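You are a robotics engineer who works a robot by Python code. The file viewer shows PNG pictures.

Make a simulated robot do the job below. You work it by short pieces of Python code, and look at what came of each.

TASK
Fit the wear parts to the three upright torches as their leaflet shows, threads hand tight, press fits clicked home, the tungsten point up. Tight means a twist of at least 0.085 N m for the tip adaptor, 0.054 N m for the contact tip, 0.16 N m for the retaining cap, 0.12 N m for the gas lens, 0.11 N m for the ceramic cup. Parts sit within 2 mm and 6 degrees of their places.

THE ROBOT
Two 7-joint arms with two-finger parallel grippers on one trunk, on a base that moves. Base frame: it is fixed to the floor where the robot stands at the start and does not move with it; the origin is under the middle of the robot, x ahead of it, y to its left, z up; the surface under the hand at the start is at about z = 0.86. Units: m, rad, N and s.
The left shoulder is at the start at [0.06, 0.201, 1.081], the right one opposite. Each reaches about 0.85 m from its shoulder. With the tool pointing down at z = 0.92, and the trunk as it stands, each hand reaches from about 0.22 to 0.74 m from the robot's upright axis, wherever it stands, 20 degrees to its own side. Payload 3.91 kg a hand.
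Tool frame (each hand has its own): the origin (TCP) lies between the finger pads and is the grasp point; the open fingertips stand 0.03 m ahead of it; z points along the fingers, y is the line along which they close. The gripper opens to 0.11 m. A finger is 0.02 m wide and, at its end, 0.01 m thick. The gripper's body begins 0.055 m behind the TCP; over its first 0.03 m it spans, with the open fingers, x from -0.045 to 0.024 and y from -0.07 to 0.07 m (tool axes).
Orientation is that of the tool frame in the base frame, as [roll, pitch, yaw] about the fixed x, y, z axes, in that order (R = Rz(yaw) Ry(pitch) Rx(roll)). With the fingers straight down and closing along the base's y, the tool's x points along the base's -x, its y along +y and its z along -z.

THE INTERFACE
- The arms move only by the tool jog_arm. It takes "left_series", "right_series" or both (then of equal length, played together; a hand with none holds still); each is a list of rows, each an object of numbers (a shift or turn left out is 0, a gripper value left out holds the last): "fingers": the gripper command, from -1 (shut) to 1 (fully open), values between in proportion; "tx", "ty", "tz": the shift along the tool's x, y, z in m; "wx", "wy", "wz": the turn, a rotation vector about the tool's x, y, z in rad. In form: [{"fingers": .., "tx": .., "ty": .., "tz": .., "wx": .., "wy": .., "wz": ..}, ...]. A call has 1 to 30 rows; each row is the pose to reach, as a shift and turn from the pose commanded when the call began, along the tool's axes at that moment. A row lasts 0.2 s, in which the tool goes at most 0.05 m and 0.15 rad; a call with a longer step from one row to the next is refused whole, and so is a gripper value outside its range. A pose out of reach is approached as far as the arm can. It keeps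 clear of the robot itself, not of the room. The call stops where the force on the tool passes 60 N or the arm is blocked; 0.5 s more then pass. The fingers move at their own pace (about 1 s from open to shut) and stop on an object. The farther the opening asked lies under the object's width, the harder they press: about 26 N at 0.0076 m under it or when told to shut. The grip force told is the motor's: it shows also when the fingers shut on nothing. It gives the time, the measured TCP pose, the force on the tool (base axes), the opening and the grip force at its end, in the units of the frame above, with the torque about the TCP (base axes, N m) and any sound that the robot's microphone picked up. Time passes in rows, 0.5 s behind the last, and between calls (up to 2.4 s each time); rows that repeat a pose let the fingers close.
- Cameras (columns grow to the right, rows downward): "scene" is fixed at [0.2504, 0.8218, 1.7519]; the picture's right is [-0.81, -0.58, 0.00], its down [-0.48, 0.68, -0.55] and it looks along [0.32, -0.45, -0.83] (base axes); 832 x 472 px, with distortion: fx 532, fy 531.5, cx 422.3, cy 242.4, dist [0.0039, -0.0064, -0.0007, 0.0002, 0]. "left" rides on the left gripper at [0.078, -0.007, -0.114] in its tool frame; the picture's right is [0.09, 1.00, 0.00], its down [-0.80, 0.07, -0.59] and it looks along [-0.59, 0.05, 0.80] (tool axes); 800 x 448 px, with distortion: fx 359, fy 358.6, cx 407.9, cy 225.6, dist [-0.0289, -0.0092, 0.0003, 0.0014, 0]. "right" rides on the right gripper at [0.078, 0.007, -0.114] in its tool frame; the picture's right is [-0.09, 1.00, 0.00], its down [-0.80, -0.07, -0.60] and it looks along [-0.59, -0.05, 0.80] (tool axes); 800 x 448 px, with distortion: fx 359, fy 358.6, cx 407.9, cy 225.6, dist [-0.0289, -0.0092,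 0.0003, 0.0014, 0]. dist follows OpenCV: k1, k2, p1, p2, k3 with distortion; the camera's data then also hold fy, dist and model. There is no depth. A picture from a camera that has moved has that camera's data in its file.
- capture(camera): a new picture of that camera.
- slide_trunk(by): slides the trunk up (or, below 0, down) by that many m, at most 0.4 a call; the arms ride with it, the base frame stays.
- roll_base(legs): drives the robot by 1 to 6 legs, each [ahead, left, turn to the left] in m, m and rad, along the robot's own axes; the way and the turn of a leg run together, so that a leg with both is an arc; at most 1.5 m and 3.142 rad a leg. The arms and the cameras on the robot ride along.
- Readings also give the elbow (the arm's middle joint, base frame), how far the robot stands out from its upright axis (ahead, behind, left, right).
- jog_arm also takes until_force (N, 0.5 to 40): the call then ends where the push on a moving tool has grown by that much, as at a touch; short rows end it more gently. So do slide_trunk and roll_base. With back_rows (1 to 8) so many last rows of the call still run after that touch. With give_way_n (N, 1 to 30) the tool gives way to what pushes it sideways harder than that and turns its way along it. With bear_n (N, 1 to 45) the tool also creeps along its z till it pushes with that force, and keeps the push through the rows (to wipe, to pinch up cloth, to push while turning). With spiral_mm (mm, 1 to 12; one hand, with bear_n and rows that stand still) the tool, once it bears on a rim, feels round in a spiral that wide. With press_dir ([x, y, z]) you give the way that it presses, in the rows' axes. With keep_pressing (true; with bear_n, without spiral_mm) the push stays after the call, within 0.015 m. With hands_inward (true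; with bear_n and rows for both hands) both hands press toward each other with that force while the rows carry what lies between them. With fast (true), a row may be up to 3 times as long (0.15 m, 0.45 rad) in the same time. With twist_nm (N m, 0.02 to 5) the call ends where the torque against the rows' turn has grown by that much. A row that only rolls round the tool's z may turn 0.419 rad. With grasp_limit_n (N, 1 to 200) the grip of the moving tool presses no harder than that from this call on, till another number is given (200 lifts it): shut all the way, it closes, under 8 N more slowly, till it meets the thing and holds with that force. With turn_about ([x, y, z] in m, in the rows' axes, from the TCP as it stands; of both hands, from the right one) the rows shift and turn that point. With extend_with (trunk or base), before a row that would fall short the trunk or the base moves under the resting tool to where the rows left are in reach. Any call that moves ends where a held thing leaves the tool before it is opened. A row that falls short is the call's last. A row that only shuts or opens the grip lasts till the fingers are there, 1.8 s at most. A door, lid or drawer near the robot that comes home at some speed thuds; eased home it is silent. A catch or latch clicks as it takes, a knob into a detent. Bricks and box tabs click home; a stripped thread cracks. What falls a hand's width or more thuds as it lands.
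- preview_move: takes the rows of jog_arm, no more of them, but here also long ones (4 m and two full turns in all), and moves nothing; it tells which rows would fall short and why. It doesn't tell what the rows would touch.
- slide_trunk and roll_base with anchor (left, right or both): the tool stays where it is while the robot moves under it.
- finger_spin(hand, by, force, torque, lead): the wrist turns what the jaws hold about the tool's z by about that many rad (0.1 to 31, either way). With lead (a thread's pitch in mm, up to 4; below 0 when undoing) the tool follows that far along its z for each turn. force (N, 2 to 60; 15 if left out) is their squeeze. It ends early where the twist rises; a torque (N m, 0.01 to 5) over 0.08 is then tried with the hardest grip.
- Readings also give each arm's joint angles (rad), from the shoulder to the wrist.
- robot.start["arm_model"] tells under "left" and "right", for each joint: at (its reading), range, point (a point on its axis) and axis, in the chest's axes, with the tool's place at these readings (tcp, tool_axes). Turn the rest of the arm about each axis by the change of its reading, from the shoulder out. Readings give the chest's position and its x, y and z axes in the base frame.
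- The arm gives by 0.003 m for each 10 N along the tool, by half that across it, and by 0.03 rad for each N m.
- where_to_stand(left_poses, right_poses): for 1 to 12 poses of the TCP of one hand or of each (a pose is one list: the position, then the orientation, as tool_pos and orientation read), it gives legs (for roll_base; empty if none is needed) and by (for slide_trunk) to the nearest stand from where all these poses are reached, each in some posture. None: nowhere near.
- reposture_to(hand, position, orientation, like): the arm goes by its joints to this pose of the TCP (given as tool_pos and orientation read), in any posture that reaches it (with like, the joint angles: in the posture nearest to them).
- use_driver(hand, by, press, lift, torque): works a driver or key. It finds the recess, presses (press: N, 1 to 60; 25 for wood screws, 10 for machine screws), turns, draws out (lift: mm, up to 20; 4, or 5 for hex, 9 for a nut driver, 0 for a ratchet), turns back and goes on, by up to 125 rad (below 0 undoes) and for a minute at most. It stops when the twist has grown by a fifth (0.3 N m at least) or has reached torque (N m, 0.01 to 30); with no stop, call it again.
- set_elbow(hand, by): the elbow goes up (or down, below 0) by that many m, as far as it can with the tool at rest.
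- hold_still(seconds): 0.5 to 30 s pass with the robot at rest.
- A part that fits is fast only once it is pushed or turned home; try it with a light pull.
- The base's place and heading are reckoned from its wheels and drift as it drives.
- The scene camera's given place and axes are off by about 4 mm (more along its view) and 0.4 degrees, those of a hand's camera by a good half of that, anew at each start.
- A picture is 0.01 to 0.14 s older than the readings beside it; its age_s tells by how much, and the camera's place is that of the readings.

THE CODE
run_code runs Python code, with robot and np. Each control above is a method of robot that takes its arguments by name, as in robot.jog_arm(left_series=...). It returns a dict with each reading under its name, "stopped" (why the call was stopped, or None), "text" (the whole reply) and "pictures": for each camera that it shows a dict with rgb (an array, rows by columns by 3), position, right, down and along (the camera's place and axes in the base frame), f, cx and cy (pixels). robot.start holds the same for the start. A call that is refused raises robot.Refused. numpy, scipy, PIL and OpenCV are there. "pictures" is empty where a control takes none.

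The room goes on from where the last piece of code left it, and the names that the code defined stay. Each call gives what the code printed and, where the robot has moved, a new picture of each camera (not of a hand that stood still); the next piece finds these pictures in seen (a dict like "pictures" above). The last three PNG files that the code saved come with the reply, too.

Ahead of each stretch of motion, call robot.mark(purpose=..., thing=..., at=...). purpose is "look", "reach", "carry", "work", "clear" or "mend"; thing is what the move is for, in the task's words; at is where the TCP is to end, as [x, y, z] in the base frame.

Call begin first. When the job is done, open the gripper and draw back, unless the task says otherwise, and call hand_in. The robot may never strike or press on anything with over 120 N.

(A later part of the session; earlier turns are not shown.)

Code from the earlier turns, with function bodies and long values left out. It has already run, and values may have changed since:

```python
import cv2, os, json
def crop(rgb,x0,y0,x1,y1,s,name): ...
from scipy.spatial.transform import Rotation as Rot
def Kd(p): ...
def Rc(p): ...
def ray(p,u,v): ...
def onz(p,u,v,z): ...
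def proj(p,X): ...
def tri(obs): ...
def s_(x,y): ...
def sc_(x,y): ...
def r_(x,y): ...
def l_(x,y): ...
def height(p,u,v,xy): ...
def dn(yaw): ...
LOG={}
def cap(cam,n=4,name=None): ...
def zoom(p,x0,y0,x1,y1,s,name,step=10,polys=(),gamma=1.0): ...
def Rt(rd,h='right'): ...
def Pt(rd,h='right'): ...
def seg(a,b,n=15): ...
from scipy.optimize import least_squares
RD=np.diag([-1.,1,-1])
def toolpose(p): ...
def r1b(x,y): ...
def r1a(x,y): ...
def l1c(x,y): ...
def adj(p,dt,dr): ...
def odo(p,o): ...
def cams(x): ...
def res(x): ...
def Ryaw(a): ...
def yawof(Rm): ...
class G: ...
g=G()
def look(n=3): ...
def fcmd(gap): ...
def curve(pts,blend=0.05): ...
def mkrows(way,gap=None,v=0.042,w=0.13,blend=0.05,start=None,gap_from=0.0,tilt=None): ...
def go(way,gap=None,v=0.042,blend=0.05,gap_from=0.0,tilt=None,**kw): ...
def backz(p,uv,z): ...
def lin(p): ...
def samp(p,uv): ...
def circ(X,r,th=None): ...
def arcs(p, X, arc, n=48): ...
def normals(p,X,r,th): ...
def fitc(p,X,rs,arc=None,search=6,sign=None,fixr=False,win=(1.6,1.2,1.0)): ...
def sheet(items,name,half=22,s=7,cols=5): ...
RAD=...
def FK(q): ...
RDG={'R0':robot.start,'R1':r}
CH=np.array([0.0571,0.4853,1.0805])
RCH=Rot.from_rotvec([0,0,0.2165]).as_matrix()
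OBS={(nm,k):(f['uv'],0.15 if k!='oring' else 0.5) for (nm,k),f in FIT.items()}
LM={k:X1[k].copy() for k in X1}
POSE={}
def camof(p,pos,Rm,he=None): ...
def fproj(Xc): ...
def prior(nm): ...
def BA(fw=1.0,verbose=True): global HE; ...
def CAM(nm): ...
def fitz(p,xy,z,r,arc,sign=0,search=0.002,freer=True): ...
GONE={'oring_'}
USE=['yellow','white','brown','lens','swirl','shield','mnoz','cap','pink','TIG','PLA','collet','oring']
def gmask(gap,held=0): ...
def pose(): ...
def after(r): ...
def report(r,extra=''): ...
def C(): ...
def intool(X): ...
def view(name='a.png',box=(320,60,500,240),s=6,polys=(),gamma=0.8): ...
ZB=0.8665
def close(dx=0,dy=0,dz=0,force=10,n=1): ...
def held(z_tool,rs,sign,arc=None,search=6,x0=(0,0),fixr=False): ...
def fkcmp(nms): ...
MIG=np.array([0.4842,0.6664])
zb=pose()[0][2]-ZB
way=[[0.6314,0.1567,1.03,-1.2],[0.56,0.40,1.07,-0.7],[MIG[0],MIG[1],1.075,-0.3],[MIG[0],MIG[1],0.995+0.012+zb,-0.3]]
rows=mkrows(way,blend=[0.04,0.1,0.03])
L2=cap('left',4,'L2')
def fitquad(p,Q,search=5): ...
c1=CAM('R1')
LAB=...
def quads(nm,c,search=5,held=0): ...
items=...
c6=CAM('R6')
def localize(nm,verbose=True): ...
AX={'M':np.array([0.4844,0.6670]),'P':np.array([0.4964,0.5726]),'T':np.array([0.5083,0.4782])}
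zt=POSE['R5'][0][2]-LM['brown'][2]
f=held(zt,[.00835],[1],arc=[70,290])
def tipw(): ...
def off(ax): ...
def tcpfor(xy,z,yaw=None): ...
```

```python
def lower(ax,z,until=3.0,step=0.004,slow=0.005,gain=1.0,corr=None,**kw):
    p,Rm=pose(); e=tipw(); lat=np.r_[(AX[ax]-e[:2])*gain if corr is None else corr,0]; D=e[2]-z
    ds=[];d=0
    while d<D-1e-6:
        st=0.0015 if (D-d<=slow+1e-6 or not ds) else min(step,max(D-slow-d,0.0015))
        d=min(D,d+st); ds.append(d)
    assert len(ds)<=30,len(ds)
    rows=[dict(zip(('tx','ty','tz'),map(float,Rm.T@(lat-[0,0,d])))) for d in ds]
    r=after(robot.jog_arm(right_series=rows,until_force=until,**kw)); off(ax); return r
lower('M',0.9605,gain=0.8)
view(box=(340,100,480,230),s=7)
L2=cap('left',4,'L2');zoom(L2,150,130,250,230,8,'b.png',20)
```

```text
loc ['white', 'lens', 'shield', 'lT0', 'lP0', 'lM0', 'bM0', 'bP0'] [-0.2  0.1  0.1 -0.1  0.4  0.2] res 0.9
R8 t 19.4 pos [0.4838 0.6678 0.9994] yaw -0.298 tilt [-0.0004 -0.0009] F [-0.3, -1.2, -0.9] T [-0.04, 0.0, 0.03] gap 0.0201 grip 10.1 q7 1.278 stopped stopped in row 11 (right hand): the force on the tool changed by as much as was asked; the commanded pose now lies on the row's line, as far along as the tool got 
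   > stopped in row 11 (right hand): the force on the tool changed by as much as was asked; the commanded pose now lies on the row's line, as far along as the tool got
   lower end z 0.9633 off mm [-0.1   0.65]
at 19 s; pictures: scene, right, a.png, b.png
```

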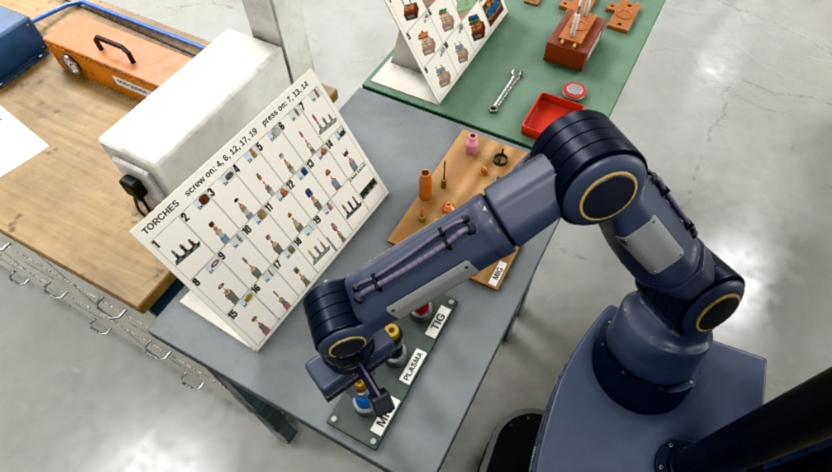

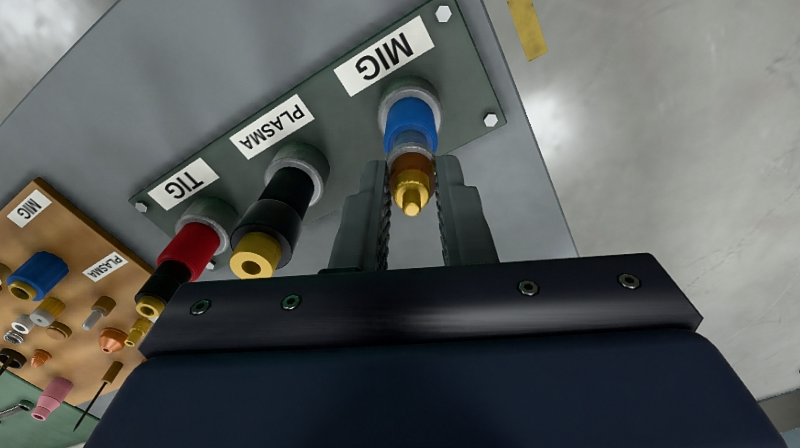

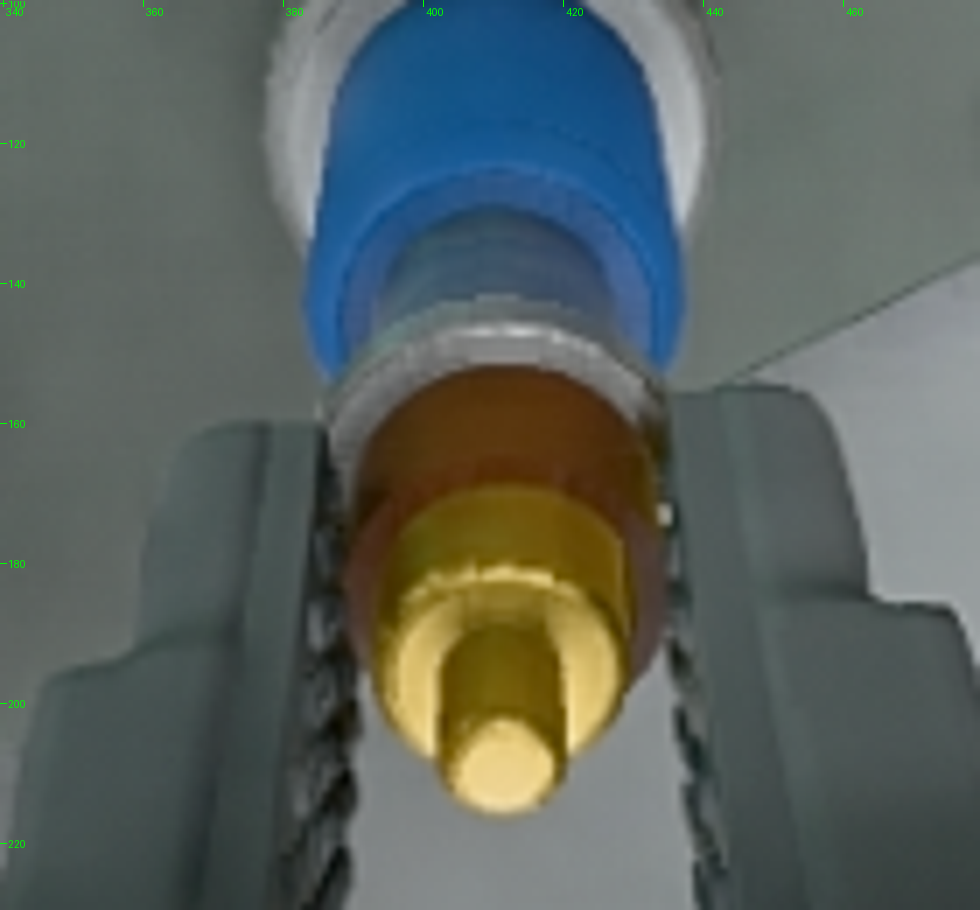

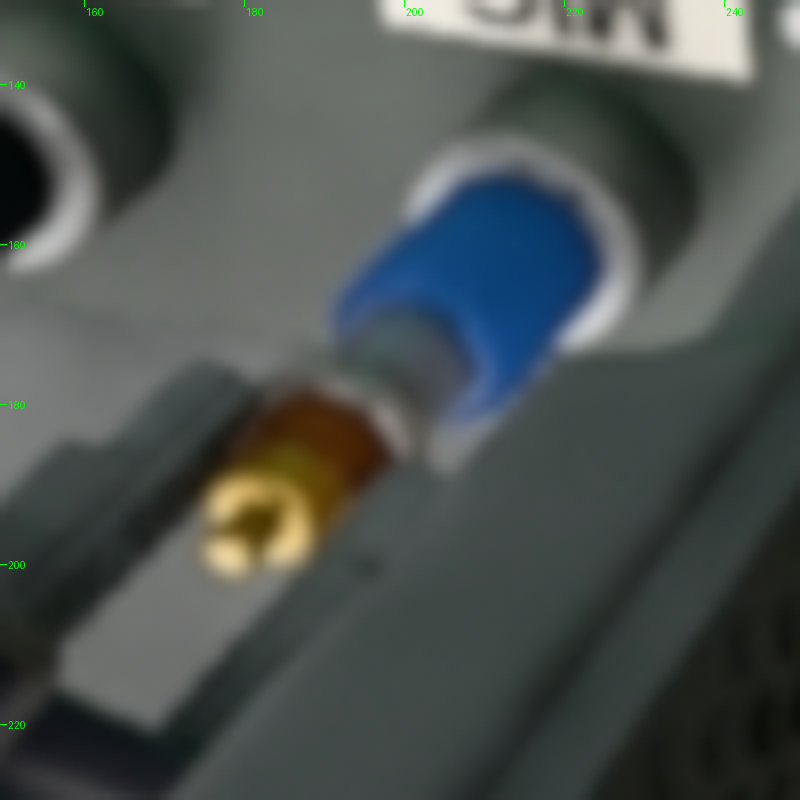

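```python
c0,c1,c2,c3,c4,c6=[CAM(n) for n in ('R0','R1','R2','R3','R4','R6')]
def b2(x,y): return (c2,195+x/6-.5,y/6-.5)
def c2_(x,y): return (c2,370+x/7-.5,y/7-.5)
def re(c,o): return (c,o[1],o[2])
T_={'spring':[b2(650,993),re(c1,r1b(196,628)),re(c0,r_(520,679))],'pnozzle':[(c3,300+134/6-.5,40+881/6-.5),re(c0,r_(518,818)),re(c1,r1b(230,820))],
'ctip':[b2(365,383),re(c0,r_(826,472)),re(c1,r1b(255,376))],'electrode':[re(c0,r_(1215,683)),re(c1,r1b(897,757))],'adaptor':[c2_(824,137),re(c0,r_(1205,796)),re(c1,r1b(1024,927))],
'collet':[c2_(1105,444),re(c1,r1b(1029,1101))],'tung':[(c3,300+1122/6-.5,40+396/6-.5),re(c1,r1b(459,1224))],'tholder':[(c3,300+977/6-.5,40+132/6-.5),re(c1,r1b(652,1067)),c2_(503,1166)],
'standoff':[b2(644,1305),re(c0,r_(338,775))],'legA':[b2(641,1292),re(c0,r_(396,796))],'legB':[b2(603,1433),re(c0,r_(293,829))],'pink':[re(c0,r_(402,1055)),re(c1,r1b(72,1100))],'disc':[b2(993,663),re(c1,r1b(534,712))]}
for k,o in T_.items():
    X,e=tri(o); print(k,np.round(X,4),np.abs(e).max()); LM[k]=X
ZB=0.8666
PR={'oring':.0147,'yellow':.013,'spring':.0105,'standoff':.016,'pnozzle':.0095,'pink':.014,'white':.0096,'ctip':.008,'swirl':.0095,'lens':.0105,'cap':.0195,'electrode':.0085,'adaptor':.008,'tholder':.0065,'disc':.0145,'shield':.0155,'mnoz':.0135,'collet':.008,'tung':.002}
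TOP={k:LM[k][2] for k in PR}; TOP['standoff']=LM['legA'][2]
HOLD={'ctip':(.008,ZB+.01),'electrode':(.0085,ZB+.014),'collet':(.008,ZB+.012)}
def clear(k,yaw,ztip,gap,gone):
    Rm=Ryaw(yaw); best=(9,None)
    for o in PR:
        if o==k or (k=='tung' and o=='tholder'): continue
        r_,top=PR[o],TOP[o]
        if o in gone:
            if o not in HOLD: continue
            r_,top=HOLD[o]
        d=np.r_[LM[o][:2]-LM[k][:2],0]@Rm; h=top-ztip
        boxes=[(0,-.0105,.0105,gap/2,gap/2+.011),(0.016,-.0125,.0125,gap/2,gap/2+.016),(0.06,-.02,.02,gap/2,gap/2+.022),(0.085,-.045,.024,0,.07),(0.115,-.06,.10,0,.07)]
        for h0,x0,x1,y0,y1 in boxes:
            dx=max(x0-d[0],d[0]-x1,0);dy=max(y0-abs(d[1]),abs(d[1])-y1,0); hd=np.hypot(dx,dy)-r_; c=max(hd,(h0-h)*1.5) 
            if c<best[0]: best=(c,o)
    return best
SEQ=[('spring',.0012,.033),('adaptor',.012,.028),('white',.004,.032),('ctip',.014,.022),('mnoz',.025,.040),('oring',.0006,.042),('electrode',.019,.024),('swirl',.004,.032),('pnozzle',.004,.03),('cap',.012,.052),('shield',.002,.043),('standoff',.002,.044),('yellow',.002,.039),('collet',.022,.02),('lens',.008,.034),('tung',.055,.02),('pink',.01,.041)]
gone={'brown'}; ys=np.arange(-1.6,1.01,.2); print(' '*10,' '.join('%4.1f'%y for y in ys))
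for k,h,gap in SEQ:
    print('%-10s'%k,' '.join('%4.0f'%(clear(k,y,ZB+h,gap,gone)[0]*1e3) for y in ys)); gone.add(k)
```

```text
spring [0.5516 0.1239 0.8726] 0.2
pnozzle [0.5904 0.1235 0.8836] 0.7
ctip [0.4857 0.1874 0.8987] 0.2
electrode [0.5504 0.2945 0.9013] 0.1
adaptor [0.591  0.3063 0.8944] 0.4
collet [0.6276 0.3048 0.9071] 0.4
tung [0.6401 0.2074 0.9526] 0.7
tholder [0.6407 0.2072 0.8914] 0.3
standoff [0.5784 0.0745 0.8736] 0.7
legA [0.5748 0.0886 0.8901] 0.0
legB [0.5834 0.0605 0.8903] 0.2
pink [0.646  0.0875 0.9169] 0.7
disc [0.5629 0.1973 0.8745] 0.5
           -1.6 -1.4 -1.2 -1.0 -0.8 -0.6 -0.4 -0.2 -0.0  0.2  0.4  0.6  0.8  1.0
spring        0    0   -0    0    5   10   11    7    6    6    7    7    5    0
adaptor      -1   -2   -4    1    2    6   11   11   13   13   11    9    4   -2
white         0   -5   -6   -6   -6   -6   -6   -4    1    5    9   12   12   11
ctip         16   18   20   17   15   11    7    5    5    6    7    5    4    6
mnoz         13   12   11    5   -1    2    3    2   -0    4   11   17   15   13
oring        25   26   26   23   16   12   12   12   12   12   12   13   19   26
electrode    13   14   13   12   13   16   21   25   23   23   22   23   19   14
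swirl        15   16   15   14   11   10    7    3    1    3    3    2    2    5
pnozzle      20   18   13    7    3    1    3    3    2    1    4    9   15   19
cap          15   16   15   16   20   24   31   28   20   14   11   13   13   12
shield        1    5   11   13   12   14   10    3    1    1    1    1    1    1
standoff     15   17   16   15   18   18   23   30   35   39   34   29   23   18
yellow       51   54   51   49   44   37   32   29   29   31   30   29   30   35
collet       42   43   41   40   32   31   31   31   31   31   31   31   36   42
lens         11   16   21   22   21   20   19   14    9    5    4    6    6    4
tung         71   71   71   71   70   68   67   67   68   69   67   67   67   69
pink         93   92   87   79   72   68   68   68   71   69   68   68   70   76
at 19 s; pictures: none, as the robot has not moved
```

```python
def leave_to(k,yaw,gap,zhover,open_gap,thing,rise=1.06,zmid=1.06,done=None):
    """open, rise, and fly to over part k"""
    p,Rm=pose(); y0=yawof(Rm); X=LM[k]
    robot.mark(purpose='clear',thing=done,at=[float(p[0]),float(p[1]),rise])
    r=robot.jog_arm(right_series=[dict(fingers=fcmd(open_gap))]); g.held=0
    robot.mark(purpose='reach',thing=thing,at=[float(X[0]),float(X[1]),zhover])
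    way=[[p[0],p[1],rise,y0],[X[0],X[1],zmid,yaw],[X[0],X[1],zhover,yaw]]
    return go(way,gap,blend=[0.025,0.06],gap_from=0.25)
leave_to('spring',-0.45,0.033,ZB+0.03+0.025,0.033,'spring ring (step 3)',rise=1.065,zmid=1.02,done='brown insulator ring')
view(box=(340,90,480,220),s=7,polys=[proj(C(),circ(LM['spring'],.0095))])
L2=cap('left',4,'L2');zoom(L2,150,130,250,230,8,'b.png',20)
```

```text
loc ['yellow', 'white', 'shield', 'oring'] [-0.1 -0.1  0.8  1.1 -0.5  1.3] res 0.8
R9 t 25.0 pos [0.5517 0.1215 0.9176] yaw -0.445 tilt [ 0.0029 -0.001 ] F [0.4, -0.1, -0.5] T [-0.05, -0.01, 0.04] gap 0.0329 grip 0.1 q7 0.093 stopped None 
   err mm [ 0.07 -2.44 -4.05] rows 18
at 25 s; pictures: scene, right, a.png, b.png
```

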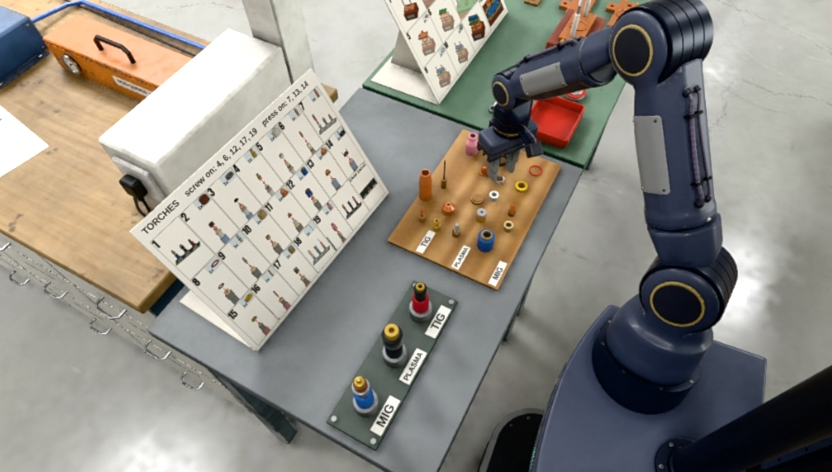

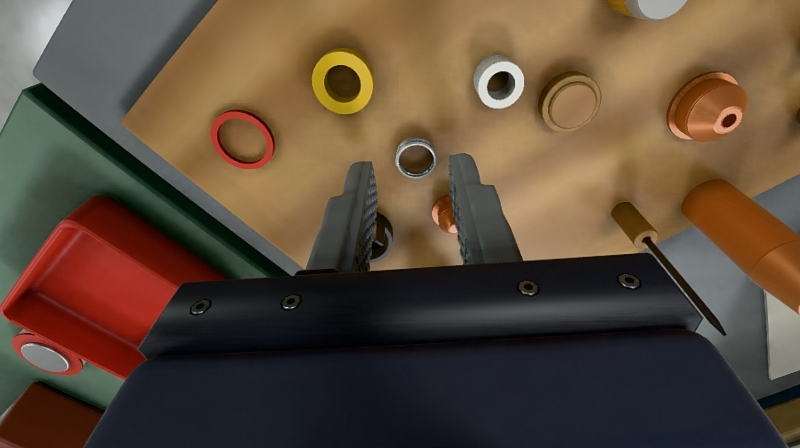

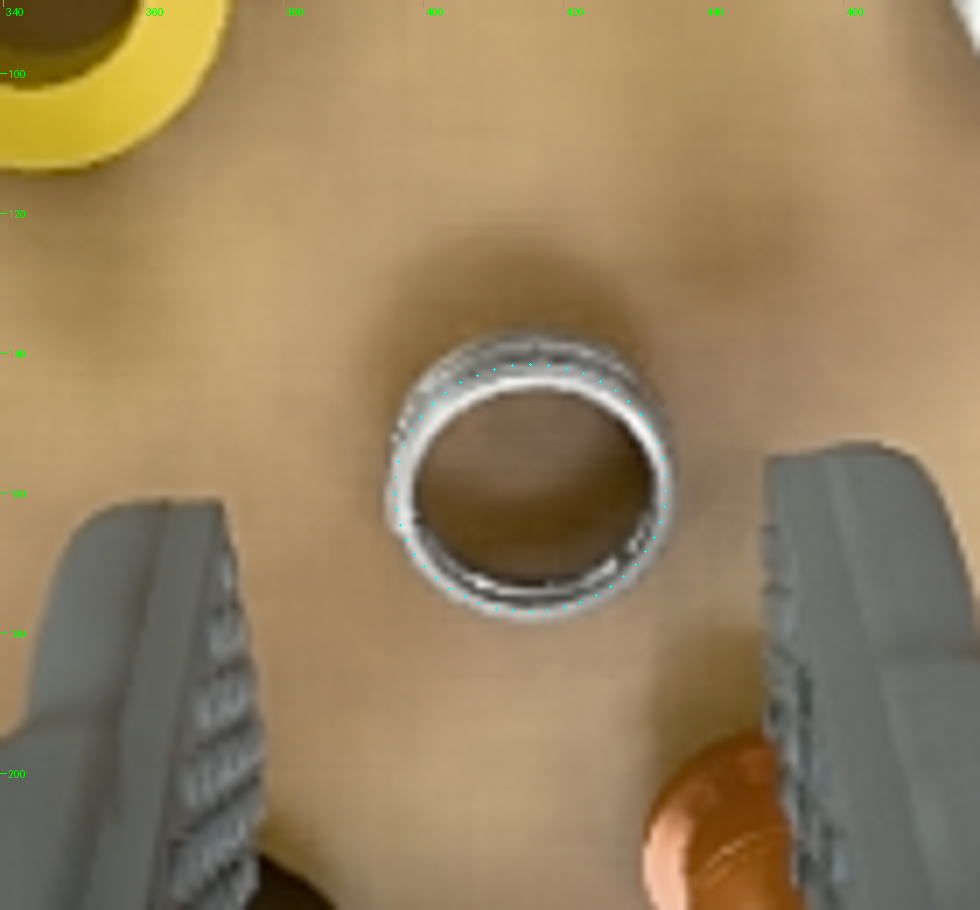

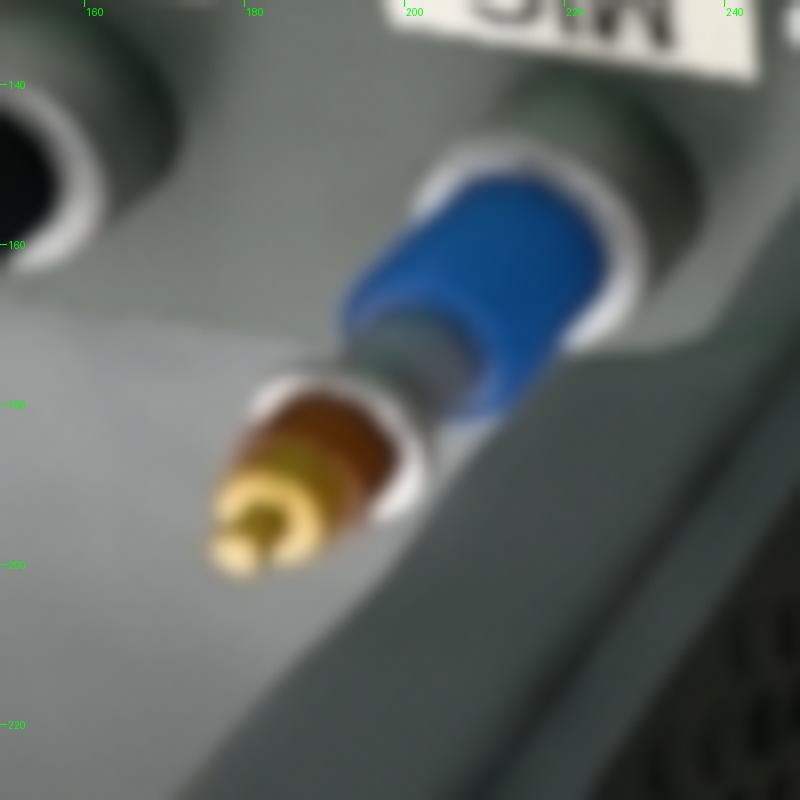

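```python
g.cp=pose()[0].copy(); g.cR=Rot.from_rotvec([0.0057,-0.0011,0]).as_matrix()@Ryaw(-0.447)
ROWLOG=[]
def jog(rows,free=False,**kw):
    p0,R0_=g.cp.copy(),g.cR.copy()
    r=robot.jog_arm(right_series=rows,**kw); after(r)
    T=lambda row:(np.array([row.get(k,0) for k in ('tx','ty','tz')]),np.array([row.get(k,0) for k in ('wx','wy','wz')]))
    t,w=T(rows[-1])
    if r['stopped'] and 'in row' in r['stopped']:
        i=int(r['stopped'].split('in row ')[1].split()[0].strip(':,'))-1; t,w=T(rows[min(i,len(rows)-1)])
    g.cp=p0+R0_@t; g.cR=R0_@Rot.from_rotvec(w).as_matrix()
    if r['stopped'] or 'bear_n' in kw: g.cp[2]=pose()[0][2]
    lag=pose()[0]-g.cp
    if free and not r['stopped']: g.cp=g.cp+0.15*lag
    ROWLOG.append((g.p['name'],g.cp.copy(),g.cR.copy(),lag))
    print('   lag mm',np.round(lag*1e3,2),'mrad',np.round(Rot.from_matrix(pose()[1]@g.cR.T).as_rotvec()*1e3,1))
    return r
def go(way,gap=None,v=0.042,blend=0.05,gap_from=0.0,tilt=None,servo=0.0,**kw):
    sh=(g.cp-pose()[0])*servo; w2=[np.r_[np.array(q[:3])+sh,q[3:]] for q in way]
    rows=mkrows(w2,gap,v,blend=blend,gap_from=gap_from,tilt=tilt,start=(g.cp,g.cR))
    r=jog(rows,free=True,**kw); print('   err mm',np.round((pose()[0]-np.array(way[-1][:3]))*1000,2),'rows',len(rows)); return r
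def lower(ax,z,until=3.0,step=0.004,slow=0.005,gain=1.0,corr=None,**kw):
    e=tipw(); lat=np.r_[(AX[ax]-e[:2])*gain if corr is None else corr,0]; D=e[2]-z
    ds=[];d=0
    while d<D-1e-6:
        st=0.0015 if (D-d<=slow+1e-6 or not ds) else min(step,max(D-slow-d,0.0015))
        d=min(D,d+st); ds.append(d)
    assert len(ds)<=30,len(ds)
    rows=[dict(zip(('tx','ty','tz'),map(float,g.cR.T@(lat-[0,0,d])))) for d in ds]
    r=jog(rows,until_force=until,**kw); off(ax); return r
def close(dx=0,dy=0,dz=0,force=10,n=1):
    row=dict(tx=float(dx),ty=float(dy),tz=float(dz))
    rows=[dict(row,fingers=-1.0)] if not (dx or dy or dz) else [dict(row),dict(row,fingers=-1.0)]
    rows+=[dict(rows[-1])]*n
    return jog(rows,grasp_limit_n=force)
X=LM['spring']
f=fitc(C(),np.r_[X[:2],0.8715],[0.0102],arc=[95,265],sign=[0],search=3); print(f['X'],f['r'])
go([[X[0],X[1],0.908],[X[0],X[1],ZB+0.0315]],v=0.012,blend=0.005,servo=1,until_force=4)
print('in tool',np.round(intool(X)*1e3,2))
view(box=(340,110,480,230),s=7,polys=[proj(C(),circ(LM['spring'],.0095))])
```

```text
[0.55180142 0.12374021 0.8715    ] [0.0094922]
   loc ['yellow', 'white', 'shield', 'oring'] [-0.6 -1.3  0.2  0.9 -0.5  0.8] res 1.1
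R10 t 26.3 pos [0.5516 0.1252 0.8996] yaw -0.445 tilt [ 0.0023 -0.0009] F [-0.5, 0.5, -0.6] T [0.01, -0.01, 0.01] gap 0.0329 grip 0.1 q7 0.093 stopped None 
   lag mm [-0.05  1.25  1.49] mrad [ 2.3 -0.9  1.9]
   err mm [-0.05  1.25  1.49] rows 4
in tool [-0.59 -1.17 27.  ]
at 26 s; pictures: scene, right, a.png
```

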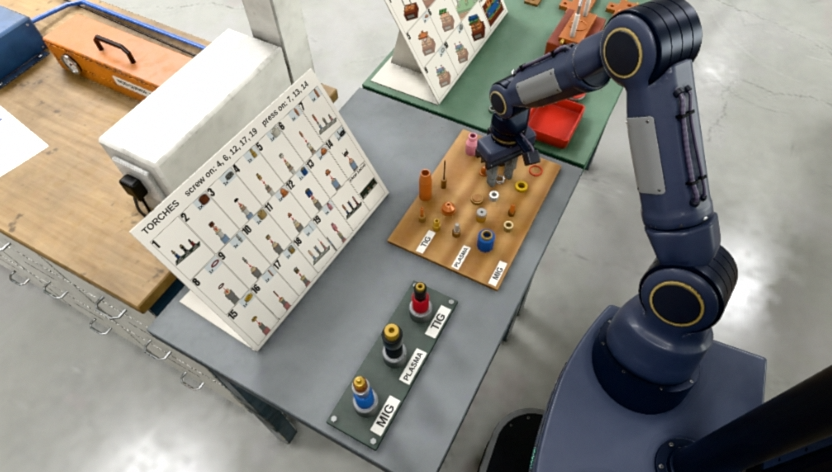

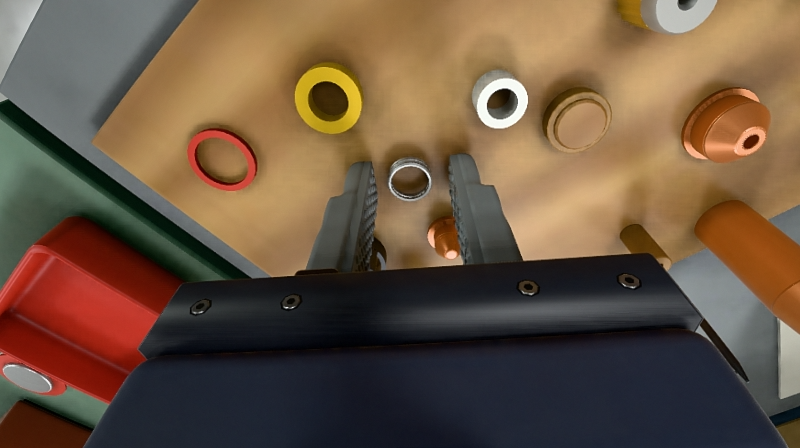

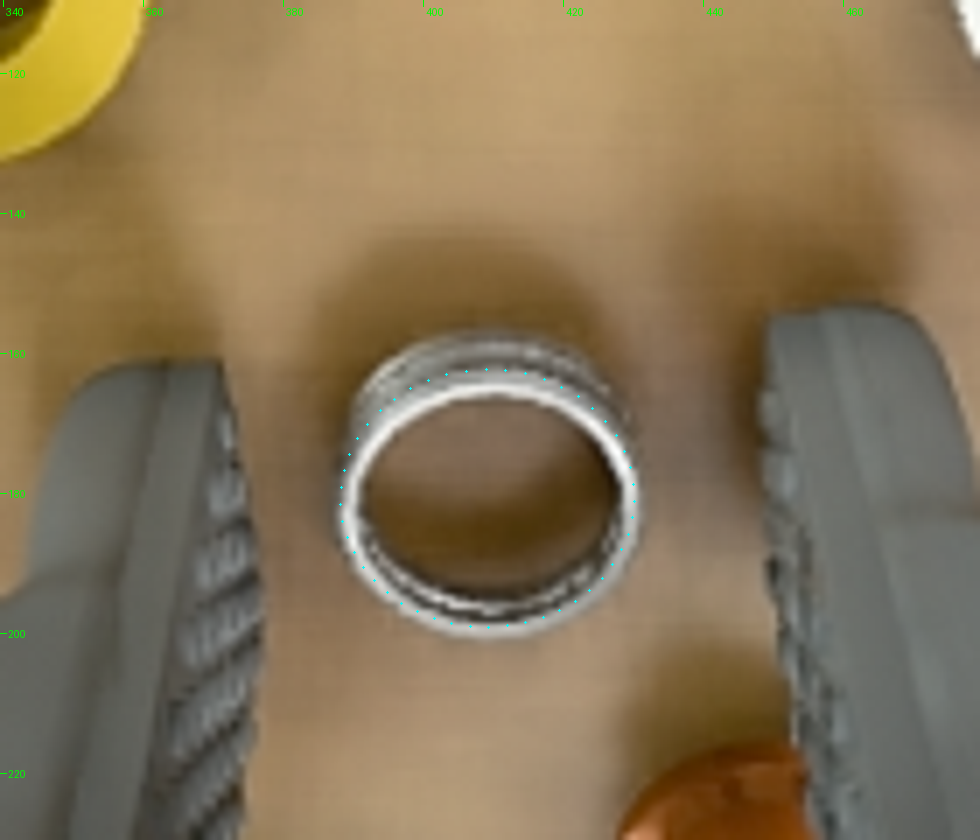

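```python
GONE.add('spring'); g.held=0.003
close(-0.0004,-0.0008,0.0013,force=10)
zb=pose()[0][2]-ZB; print('bottom at tool z',zb)
def tcam():
    c=camof(g.p,np.zeros(3),RD); c['_lin']=lin(g.p); return c
def tcirc(x,y,z,r): return proj(tcam(),circ([-x,y,-z],r))
view(box=(360,130,460,220),s=10,polys=[tcirc(0,0,zb-0.006,.0094)])
```

```text
loc ['yellow', 'white', 'shield', 'oring'] [-0.8 -1.   0.1  0.9 -0.6  0.5] res 1.1
R11 t 28.0 pos [0.5527 0.1244 0.8983] yaw -0.445 tilt [0.0019 0.0026] F [-1.1, -0.2, -0.2] T [-0.03, 0.0, -0.01] gap 0.0199 grip 10.2 q7 0.091 stopped None 
   > right_mean force: [0.1, 0.02, 0.39]
   lag mm [1.05 1.17 1.23] mrad [1.9 2.6 1.7]
bottom at tool z 0.03165424811274853
at 28 s; pictures: scene, right, a.png
```

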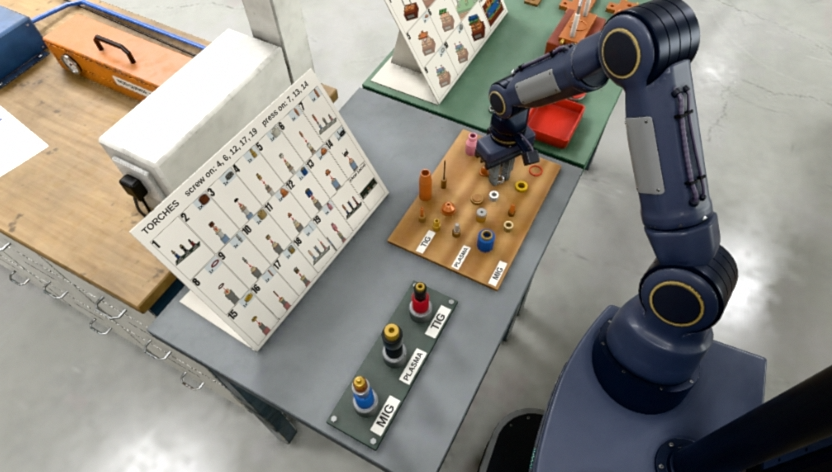

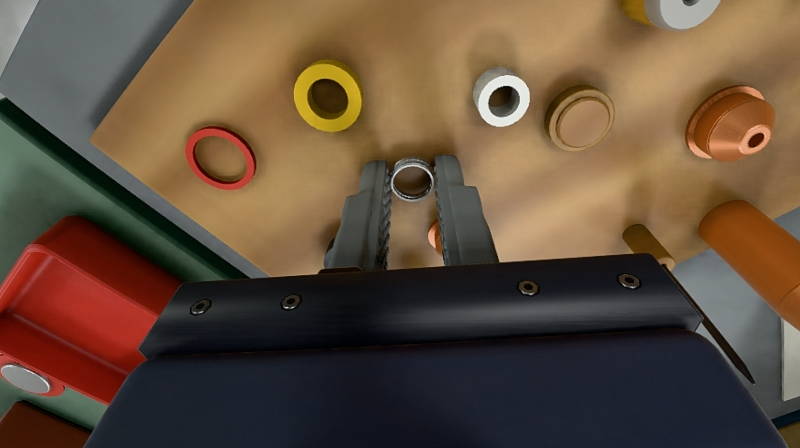

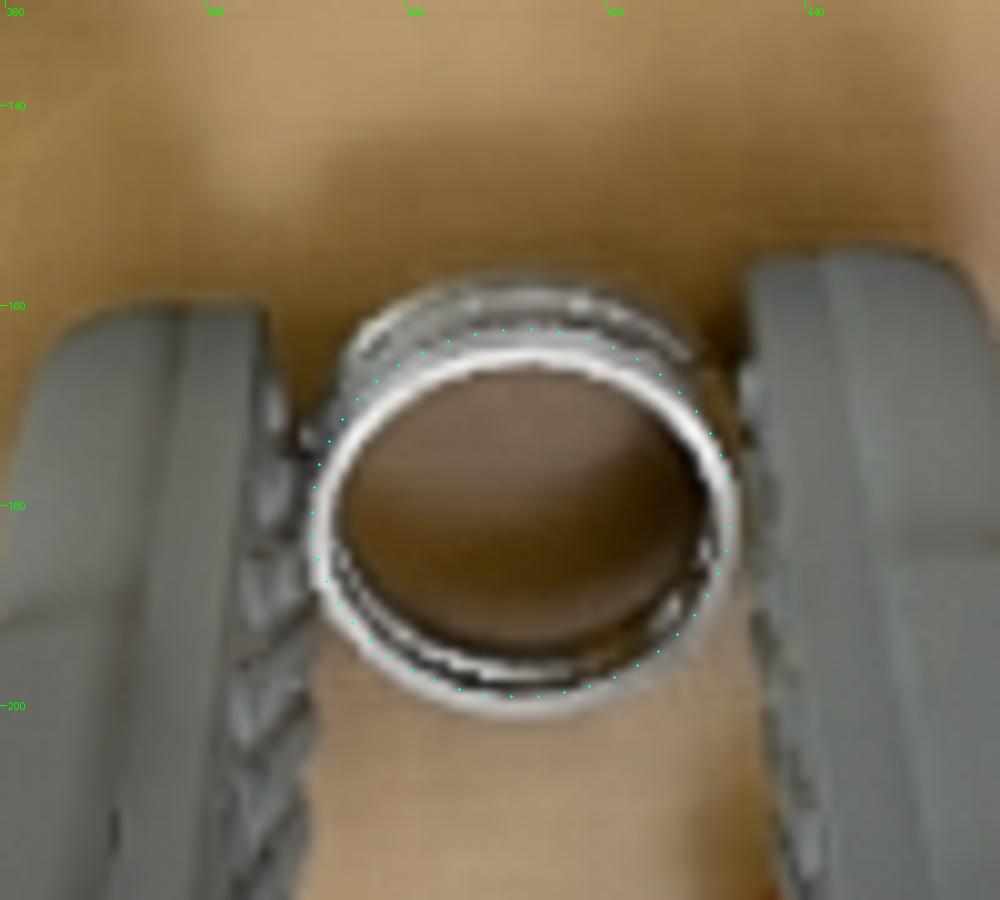

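```python
def carry(ax,zlow,yaw,thing,zseat,zrise=None,zover=None,lift_slow=0.0):
    p,Rm=pose(); y0=yawof(g.cR); T=tcpfor(AX[ax],zlow,yaw); zover=zover or T[2]+0.035; zrise=zrise or min(zover,1.0+g.tip[2]-0.01)
    robot.mark(purpose='carry',thing=thing,at=[float(a) for a in tcpfor(AX[ax],zseat,yaw)[:3]])
    way=[[g.cp[0],g.cp[1],zrise,y0],[T[0],T[1],zover,yaw],T]
    r=go(way,blend=[min(0.05,(zrise-p[2])*0.45),0.025]); off(ax); return r
g.tip=np.array([-0.0002,0,zb])
carry('M',1.001,-0.3,'spring ring onto the MIG torch',0.977,zrise=1.035)
view(box=(360,120,460,220),s=10,polys=[tcirc(0,0,zb-0.0065,.0094),tcirc(0,0,zb-0.001,.0102)[::2]])
```

```text
loc ['white', 'lens', 'swirl', 'shield', 'TIG', 'PLA', 'lT0', 'lP0', 'bM0', 'bP0'] [-0.7  1.1 -0.4  0.  -0.4 -0.3] res 0.6
R12 t 32.8 pos [0.4877 0.6696 1.0326] yaw -0.298 tilt [-0.0043 -0.0001] F [0.3, 0.2, 0.5] T [-0.04, 0.06, -0.04] gap 0.0199 grip 10.1 q7 1.279 stopped None 
   lag mm [ 3.52  2.55 -0.09] mrad [-4.3 -0.1  2.3]
   err mm [ 3.52  2.55 -0.09] rows 18
   lower end z 1.0009 off mm [3.52 2.42]
at 33 s; pictures: scene, right, a.png
```

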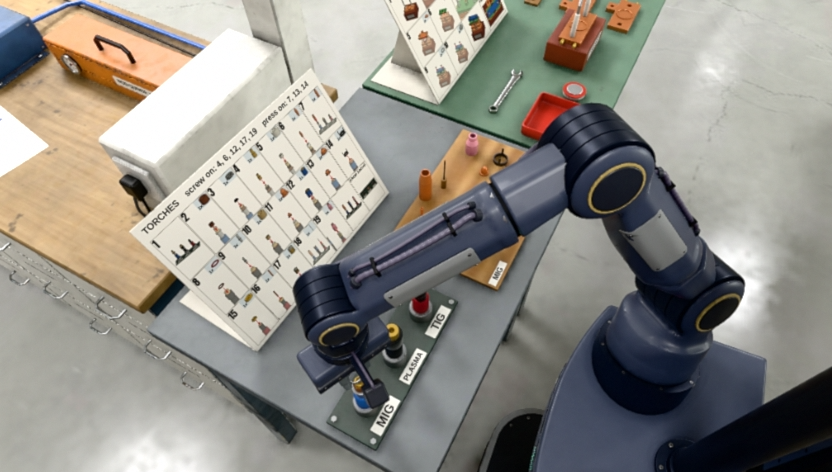

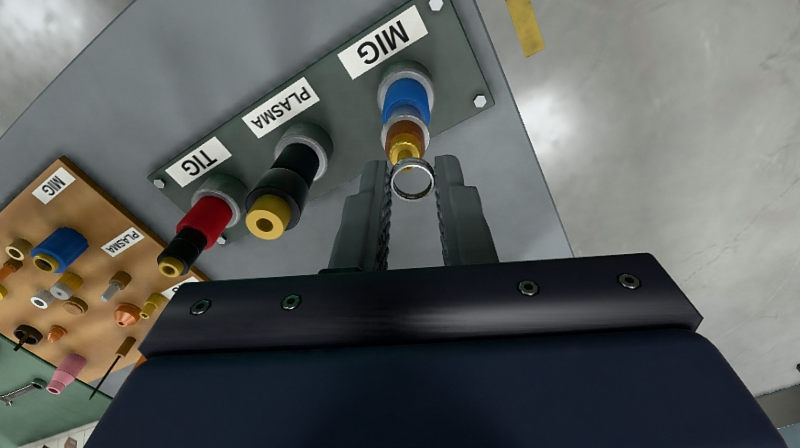

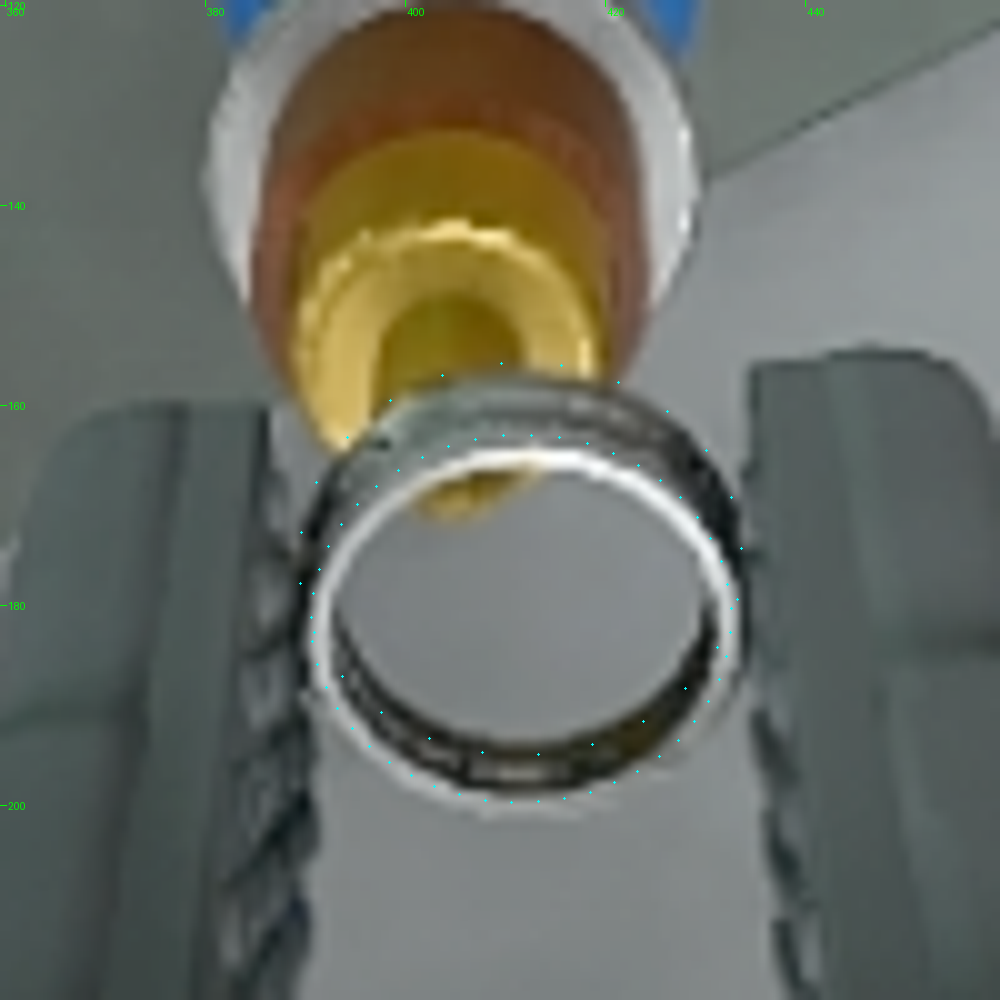

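```python
def align(ax,z,zmid=None,short=0.0006,v=0.008,**kw):
    e=tipw(); d=AX[ax]-e[:2]; n=np.linalg.norm(d); d=d*max(0,n-short)/n if n>2*short else d*0.5
    zmid=(e[2]+z)/2 if zmid is None else zmid
    y=yawof(g.cR); a=g.cp+np.r_[d,zmid-e[2]]; b=g.cp+np.r_[d,z-e[2]]
    r=jog(mkrows([np.r_[a,y],np.r_[b,y]],v=v,blend=0.002,start=(g.cp,g.cR)),free=True,**kw); print('   corr',np.round(d*1e3,2),'got',np.round((tipw()-e)[:2]*1e3,2)); off(ax); return r
g.tip=np.array([-0.0005,0,zb]); off('M')
align('M',0.9895,0.997)
view(box=(360,120,460,220),s=9)
```

```text
lower end z 1.0009 off mm [3.81 2.33]
   loc ['white', 'lens', 'swirl', 'shield', 'PLA', 'lT0', 'lP0', 'lM0', 'bM0', 'bP0'] [ 0.2  0.1 -0.5  0.7 -0.9 -0.4] res 0.9
R13 t 33.7 pos [0.4831 0.6688 1.0211] yaw -0.298 tilt [-0.0049 -0.0005] F [-0.3, -0.3, -1.0] T [-0.05, 0.0, 0.02] gap 0.0199 grip 10.2 q7 1.288 stopped None 
   lag mm [ 1.68  3.36 -0.09] mrad [-4.9 -0.5  1.9]
   corr [-3.3  -2.02] got [-4.59 -0.84]
   lower end z 0.9895 off mm [-0.79  1.49]
at 34 s; pictures: scene, right, a.png
```

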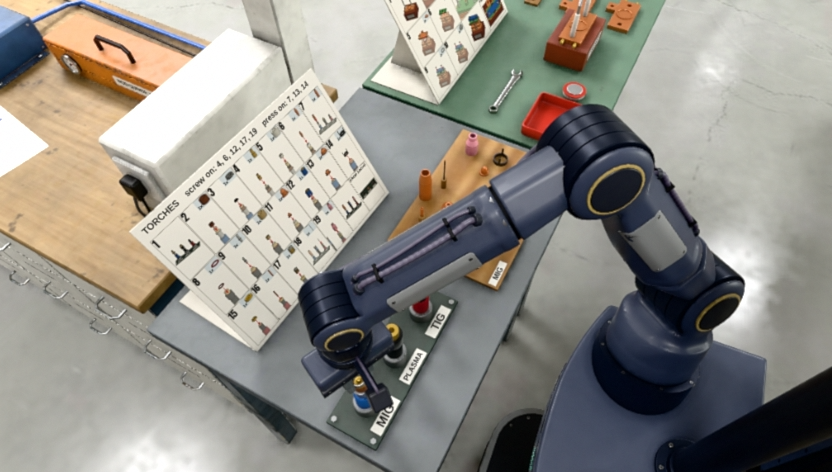

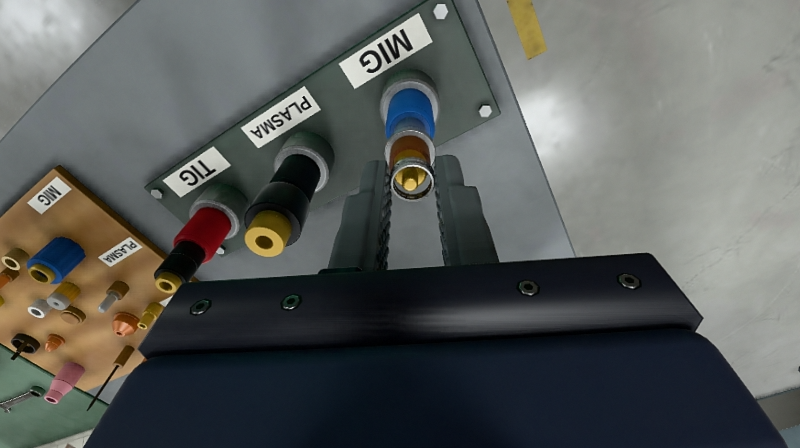

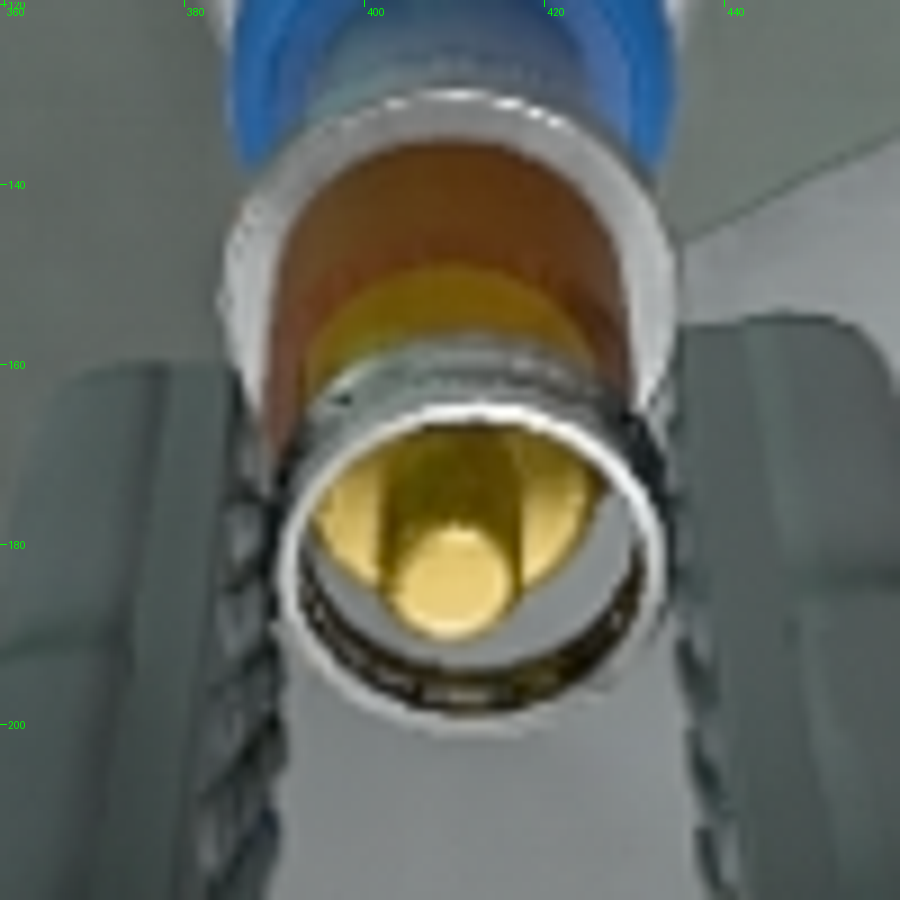

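```python
def JAC(q):
    q=np.array(q,float);p,Rm=FK(q);J=np.zeros((6,7))
    for i in range(7):
        d=q.copy();d[i]+=1e-5;p2,R2_=FK(d);J[:3,i]=RCH@(p2-p)/1e-5;J[3:,i]=RCH@Rot.from_matrix(R2_@Rm.T).as_rotvec()/1e-5
    return J
prev=None
for nm in ['R3','R4','R5','R6','R7','R8','R9','R10','R11','R12','R13']:
    q=np.array(RDG[nm]['right_joint angles']); print(nm,q,'' if prev is None else np.round((q-prev)*1e3),RDG[nm]['right_elbow'],RDG[nm]['chest position'],np.round(np.array(RDG[nm]['chest axes'])[2],4)); prev=q
fkcmp(['R6','R7','R8','R9','R10','R11','R12','R13'])
np.set_printoptions(suppress=True,linewidth=170)
print(np.round(JAC(RDG['R13']['right_joint angles']),3))
print(open('now.json').read()[:600])
```

```text
R3 [ 0.148  0.651 -0.475  1.398 -0.024  0.974  0.922]  [0.3866, 0.2291, 1.3228] [0.0583, 0.4864, 1.0799] [1.4e-03 1.0e-04 1.0e+00]
R4 [ 0.192  0.717 -0.459  1.414 -0.003  0.885  0.901] [ 44.  66.  16.  16.  21. -89. -21.] [0.3988, 0.226, 1.3056] [0.0584, 0.4863, 1.0799] [0.0015 0.     1.    ]
R5 [ 0.18   0.716 -0.464  1.419 -0.009  0.881  0.911] [-12.  -1.  -5.   5.  -6.  -4.  10.] [0.4001, 0.2293, 1.3068] [0.0582, 0.4864, 1.0799] [1.3e-03 1.0e-04 1.0e+00]
R6 [-0.763  0.819 -0.119  1.333 -0.197  1.218  1.276] [-943.  103.  345.  -86. -188.  337.  365.] [0.3171, 0.423, 1.3581] [0.0579, 0.4907, 1.0804] [0.001  0.0012 1.    ]
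R7 [-0.754  0.846 -0.12   1.342 -0.197  1.18   1.274] [  9.  27.  -1.   9.   0. -38.  -2.] [0.3211, 0.4289, 1.3507] [0.0579, 0.4908, 1.0804] [0.001  0.0013 1.    ]
R8 [-0.744  0.88  -0.124  1.379 -0.201  1.11   1.278] [ 10.  34.  -4.  37.  -4. -70.   4.] [0.3245, 0.4337, 1.345] [0.0579, 0.4907, 1.0803] [0.001  0.0012 1.    ]
R9 [ 0.267  0.504 -0.438  1.686 -0.101  0.782  0.093] [ 1011.  -376.  -314.   307.   100.  -328. -1185.] [0.3419, 0.2005, 1.3413] [0.0577, 0.4877, 1.0817] [0.0012 0.     1.    ]
R10 [ 0.279  0.541 -0.431  1.698 -0.093  0.735  0.093] [ 12.  37.   7.  12.   8. -47.   0.] [0.3503, 0.1981, 1.3358] [0.0577, 0.4876, 1.0817] [ 1.2e-03 -1.0e-04  1.0e+00]
R11 [ 0.283  0.548 -0.431  1.689 -0.091  0.74   0.091] [ 4.  7.  0. -9.  2.  5. -2.] [0.3574, 0.198, 1.3354] [0.0577, 0.4876, 1.0817] [0.0012 0.     1.    ]
R12 [-0.744  0.852 -0.103  1.312 -0.211  1.211  1.279] [-1027.   304.   328.  -377.  -120.   471.  1188.] [0.3244, 0.4275, 1.3489] [0.0583, 0.4877, 1.0812] [0.001  0.0013 1.    ]
R13 [-0.745  0.855 -0.105  1.346 -0.213  1.175  1.288] [ -1.   3.  -2.  34.  -2. -36.   9.] [0.3241, 0.4282, 1.3481] [0.0583, 0.4877, 1.0812] [0.001  0.0013 1.    ]
R6 [-0.763, 0.819, -0.119, 1.333, -0.197, 1.218, 1.276] FK-pose [-2.1 -3.6  1. ] [ 2.2 -1.1 -0.9] [-0.525, 0.065] [0.0579, 0.4907, 1.0804]
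R7 [-0.754, 0.846, -0.12, 1.342, -0.197, 1.18, 1.274] FK-pose [-2.6 -3.6  2.4] [ 4.6 -1.4  0.5] [-0.525, 0.065] [0.0579, 0.4908, 1.0804]
R8 [-0.744, 0.88, -0.124, 1.379, -0.201, 1.11, 1.278] FK-pose [-2.5 -3.7  1.2] [ 2.6 -0.4  0.6] [-0.525, 0.065] [0.0579, 0.4907, 1.0803]
R9 [0.267, 0.504, -0.438, 1.686, -0.101, 0.782, 0.093] FK-pose [-1.8 -1.1  0.5] [-0.3 -2.4 -1.8] [-0.525, 0.065] [0.0577, 0.4877, 1.0817]
R10 [0.279, 0.541, -0.431, 1.698, -0.093, 0.735, 0.093] FK-pose [-2.1 -1.4  0.6] [-0.3 -0.9 -0.3] [-0.525, 0.065] [0.0577, 0.4876, 1.0817]
R11 [0.283, 0.548, -0.431, 1.689, -0.091, 0.74, 0.091] FK-pose [-2.2 -2.2  0.6] [-0.4 -0.5 -1.7] [-0.525, 0.065] [0.0577, 0.4876, 1.0817]
R12 [-0.744, 0.852, -0.103, 1.312, -0.211, 1.211, 1.279] FK-pose [-2.9 -3.7  1.1] [ 1.9 -0.6  0.3] [-0.525, 0.065] [0.0583, 0.4877, 1.0812]
R13 [-0.745, 0.855, -0.105, 1.346, -0.213, 1.175, 1.288] FK-pose [-2.1 -4.4  1.5] [ 1.9 -0.5 -0.8] [-0.525, 0.065] [0.0583, 0.4877, 1.0812]
[[ 0.322 -0.122 -0.31  -0.243 -0.158 -0.113 -0.   ]
 [-0.307  0.034  0.284 -0.221  0.104 -0.171 -0.   ]
 [-0.135 -0.466  0.058 -0.281 -0.001  0.     0.   ]
 [-0.073 -0.811  0.486 -0.772  0.507 -0.836  0.001]
 [ 0.336  0.529  0.368  0.606  0.77   0.549 -0.003]
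 [-0.939  0.252  0.793  0.192 -0.387 -0.003 -1.   ]]
{"scene": "pics/106_scene", "right": "pics/106_right", "left": "pics/106_left"}
at 34 s; pictures: none, as the robot has not moved
```

```python
def nudge(ax,dz=0.0,gain=1.0,**kw):
    e=tipw(); d=(AX[ax]-e[:2])*gain; t=g.cR.T@np.r_[d,-dz]
    r=jog([dict(tx=float(t[0]),ty=float(t[1]),tz=float(t[2]))],**kw); print('   corr',np.round(d*1e3,2),'got',np.round((tipw()-e)*1e3,2)); return off(ax)
nudge('M',0.0015)
```

```text
loc ['white', 'lens', 'shield', 'PLA', 'lT0', 'lP0', 'lM0', 'bM0', 'bP0'] [ 0.1  0.7  0.3 -0.9 -0.3 -0.4] res 0.9
R14 t 34.2 pos [0.4841 0.6679 1.0202] yaw -0.297 tilt [-0.0045 -0.0006] F [0.3, -0.3, 0.1] T [0.03, -0.03, 0.01] gap 0.0199 grip 10.1 q7 1.285 stopped None 
   lag mm [1.62 3.44 0.46] mrad [-4.5 -0.6  2.7]
   corr [ 0.79 -1.49] got [ 0.98 -0.89 -0.96]
   lower end z 0.9885 off mm [0.19 0.59]
at 34 s; pictures: scene
```

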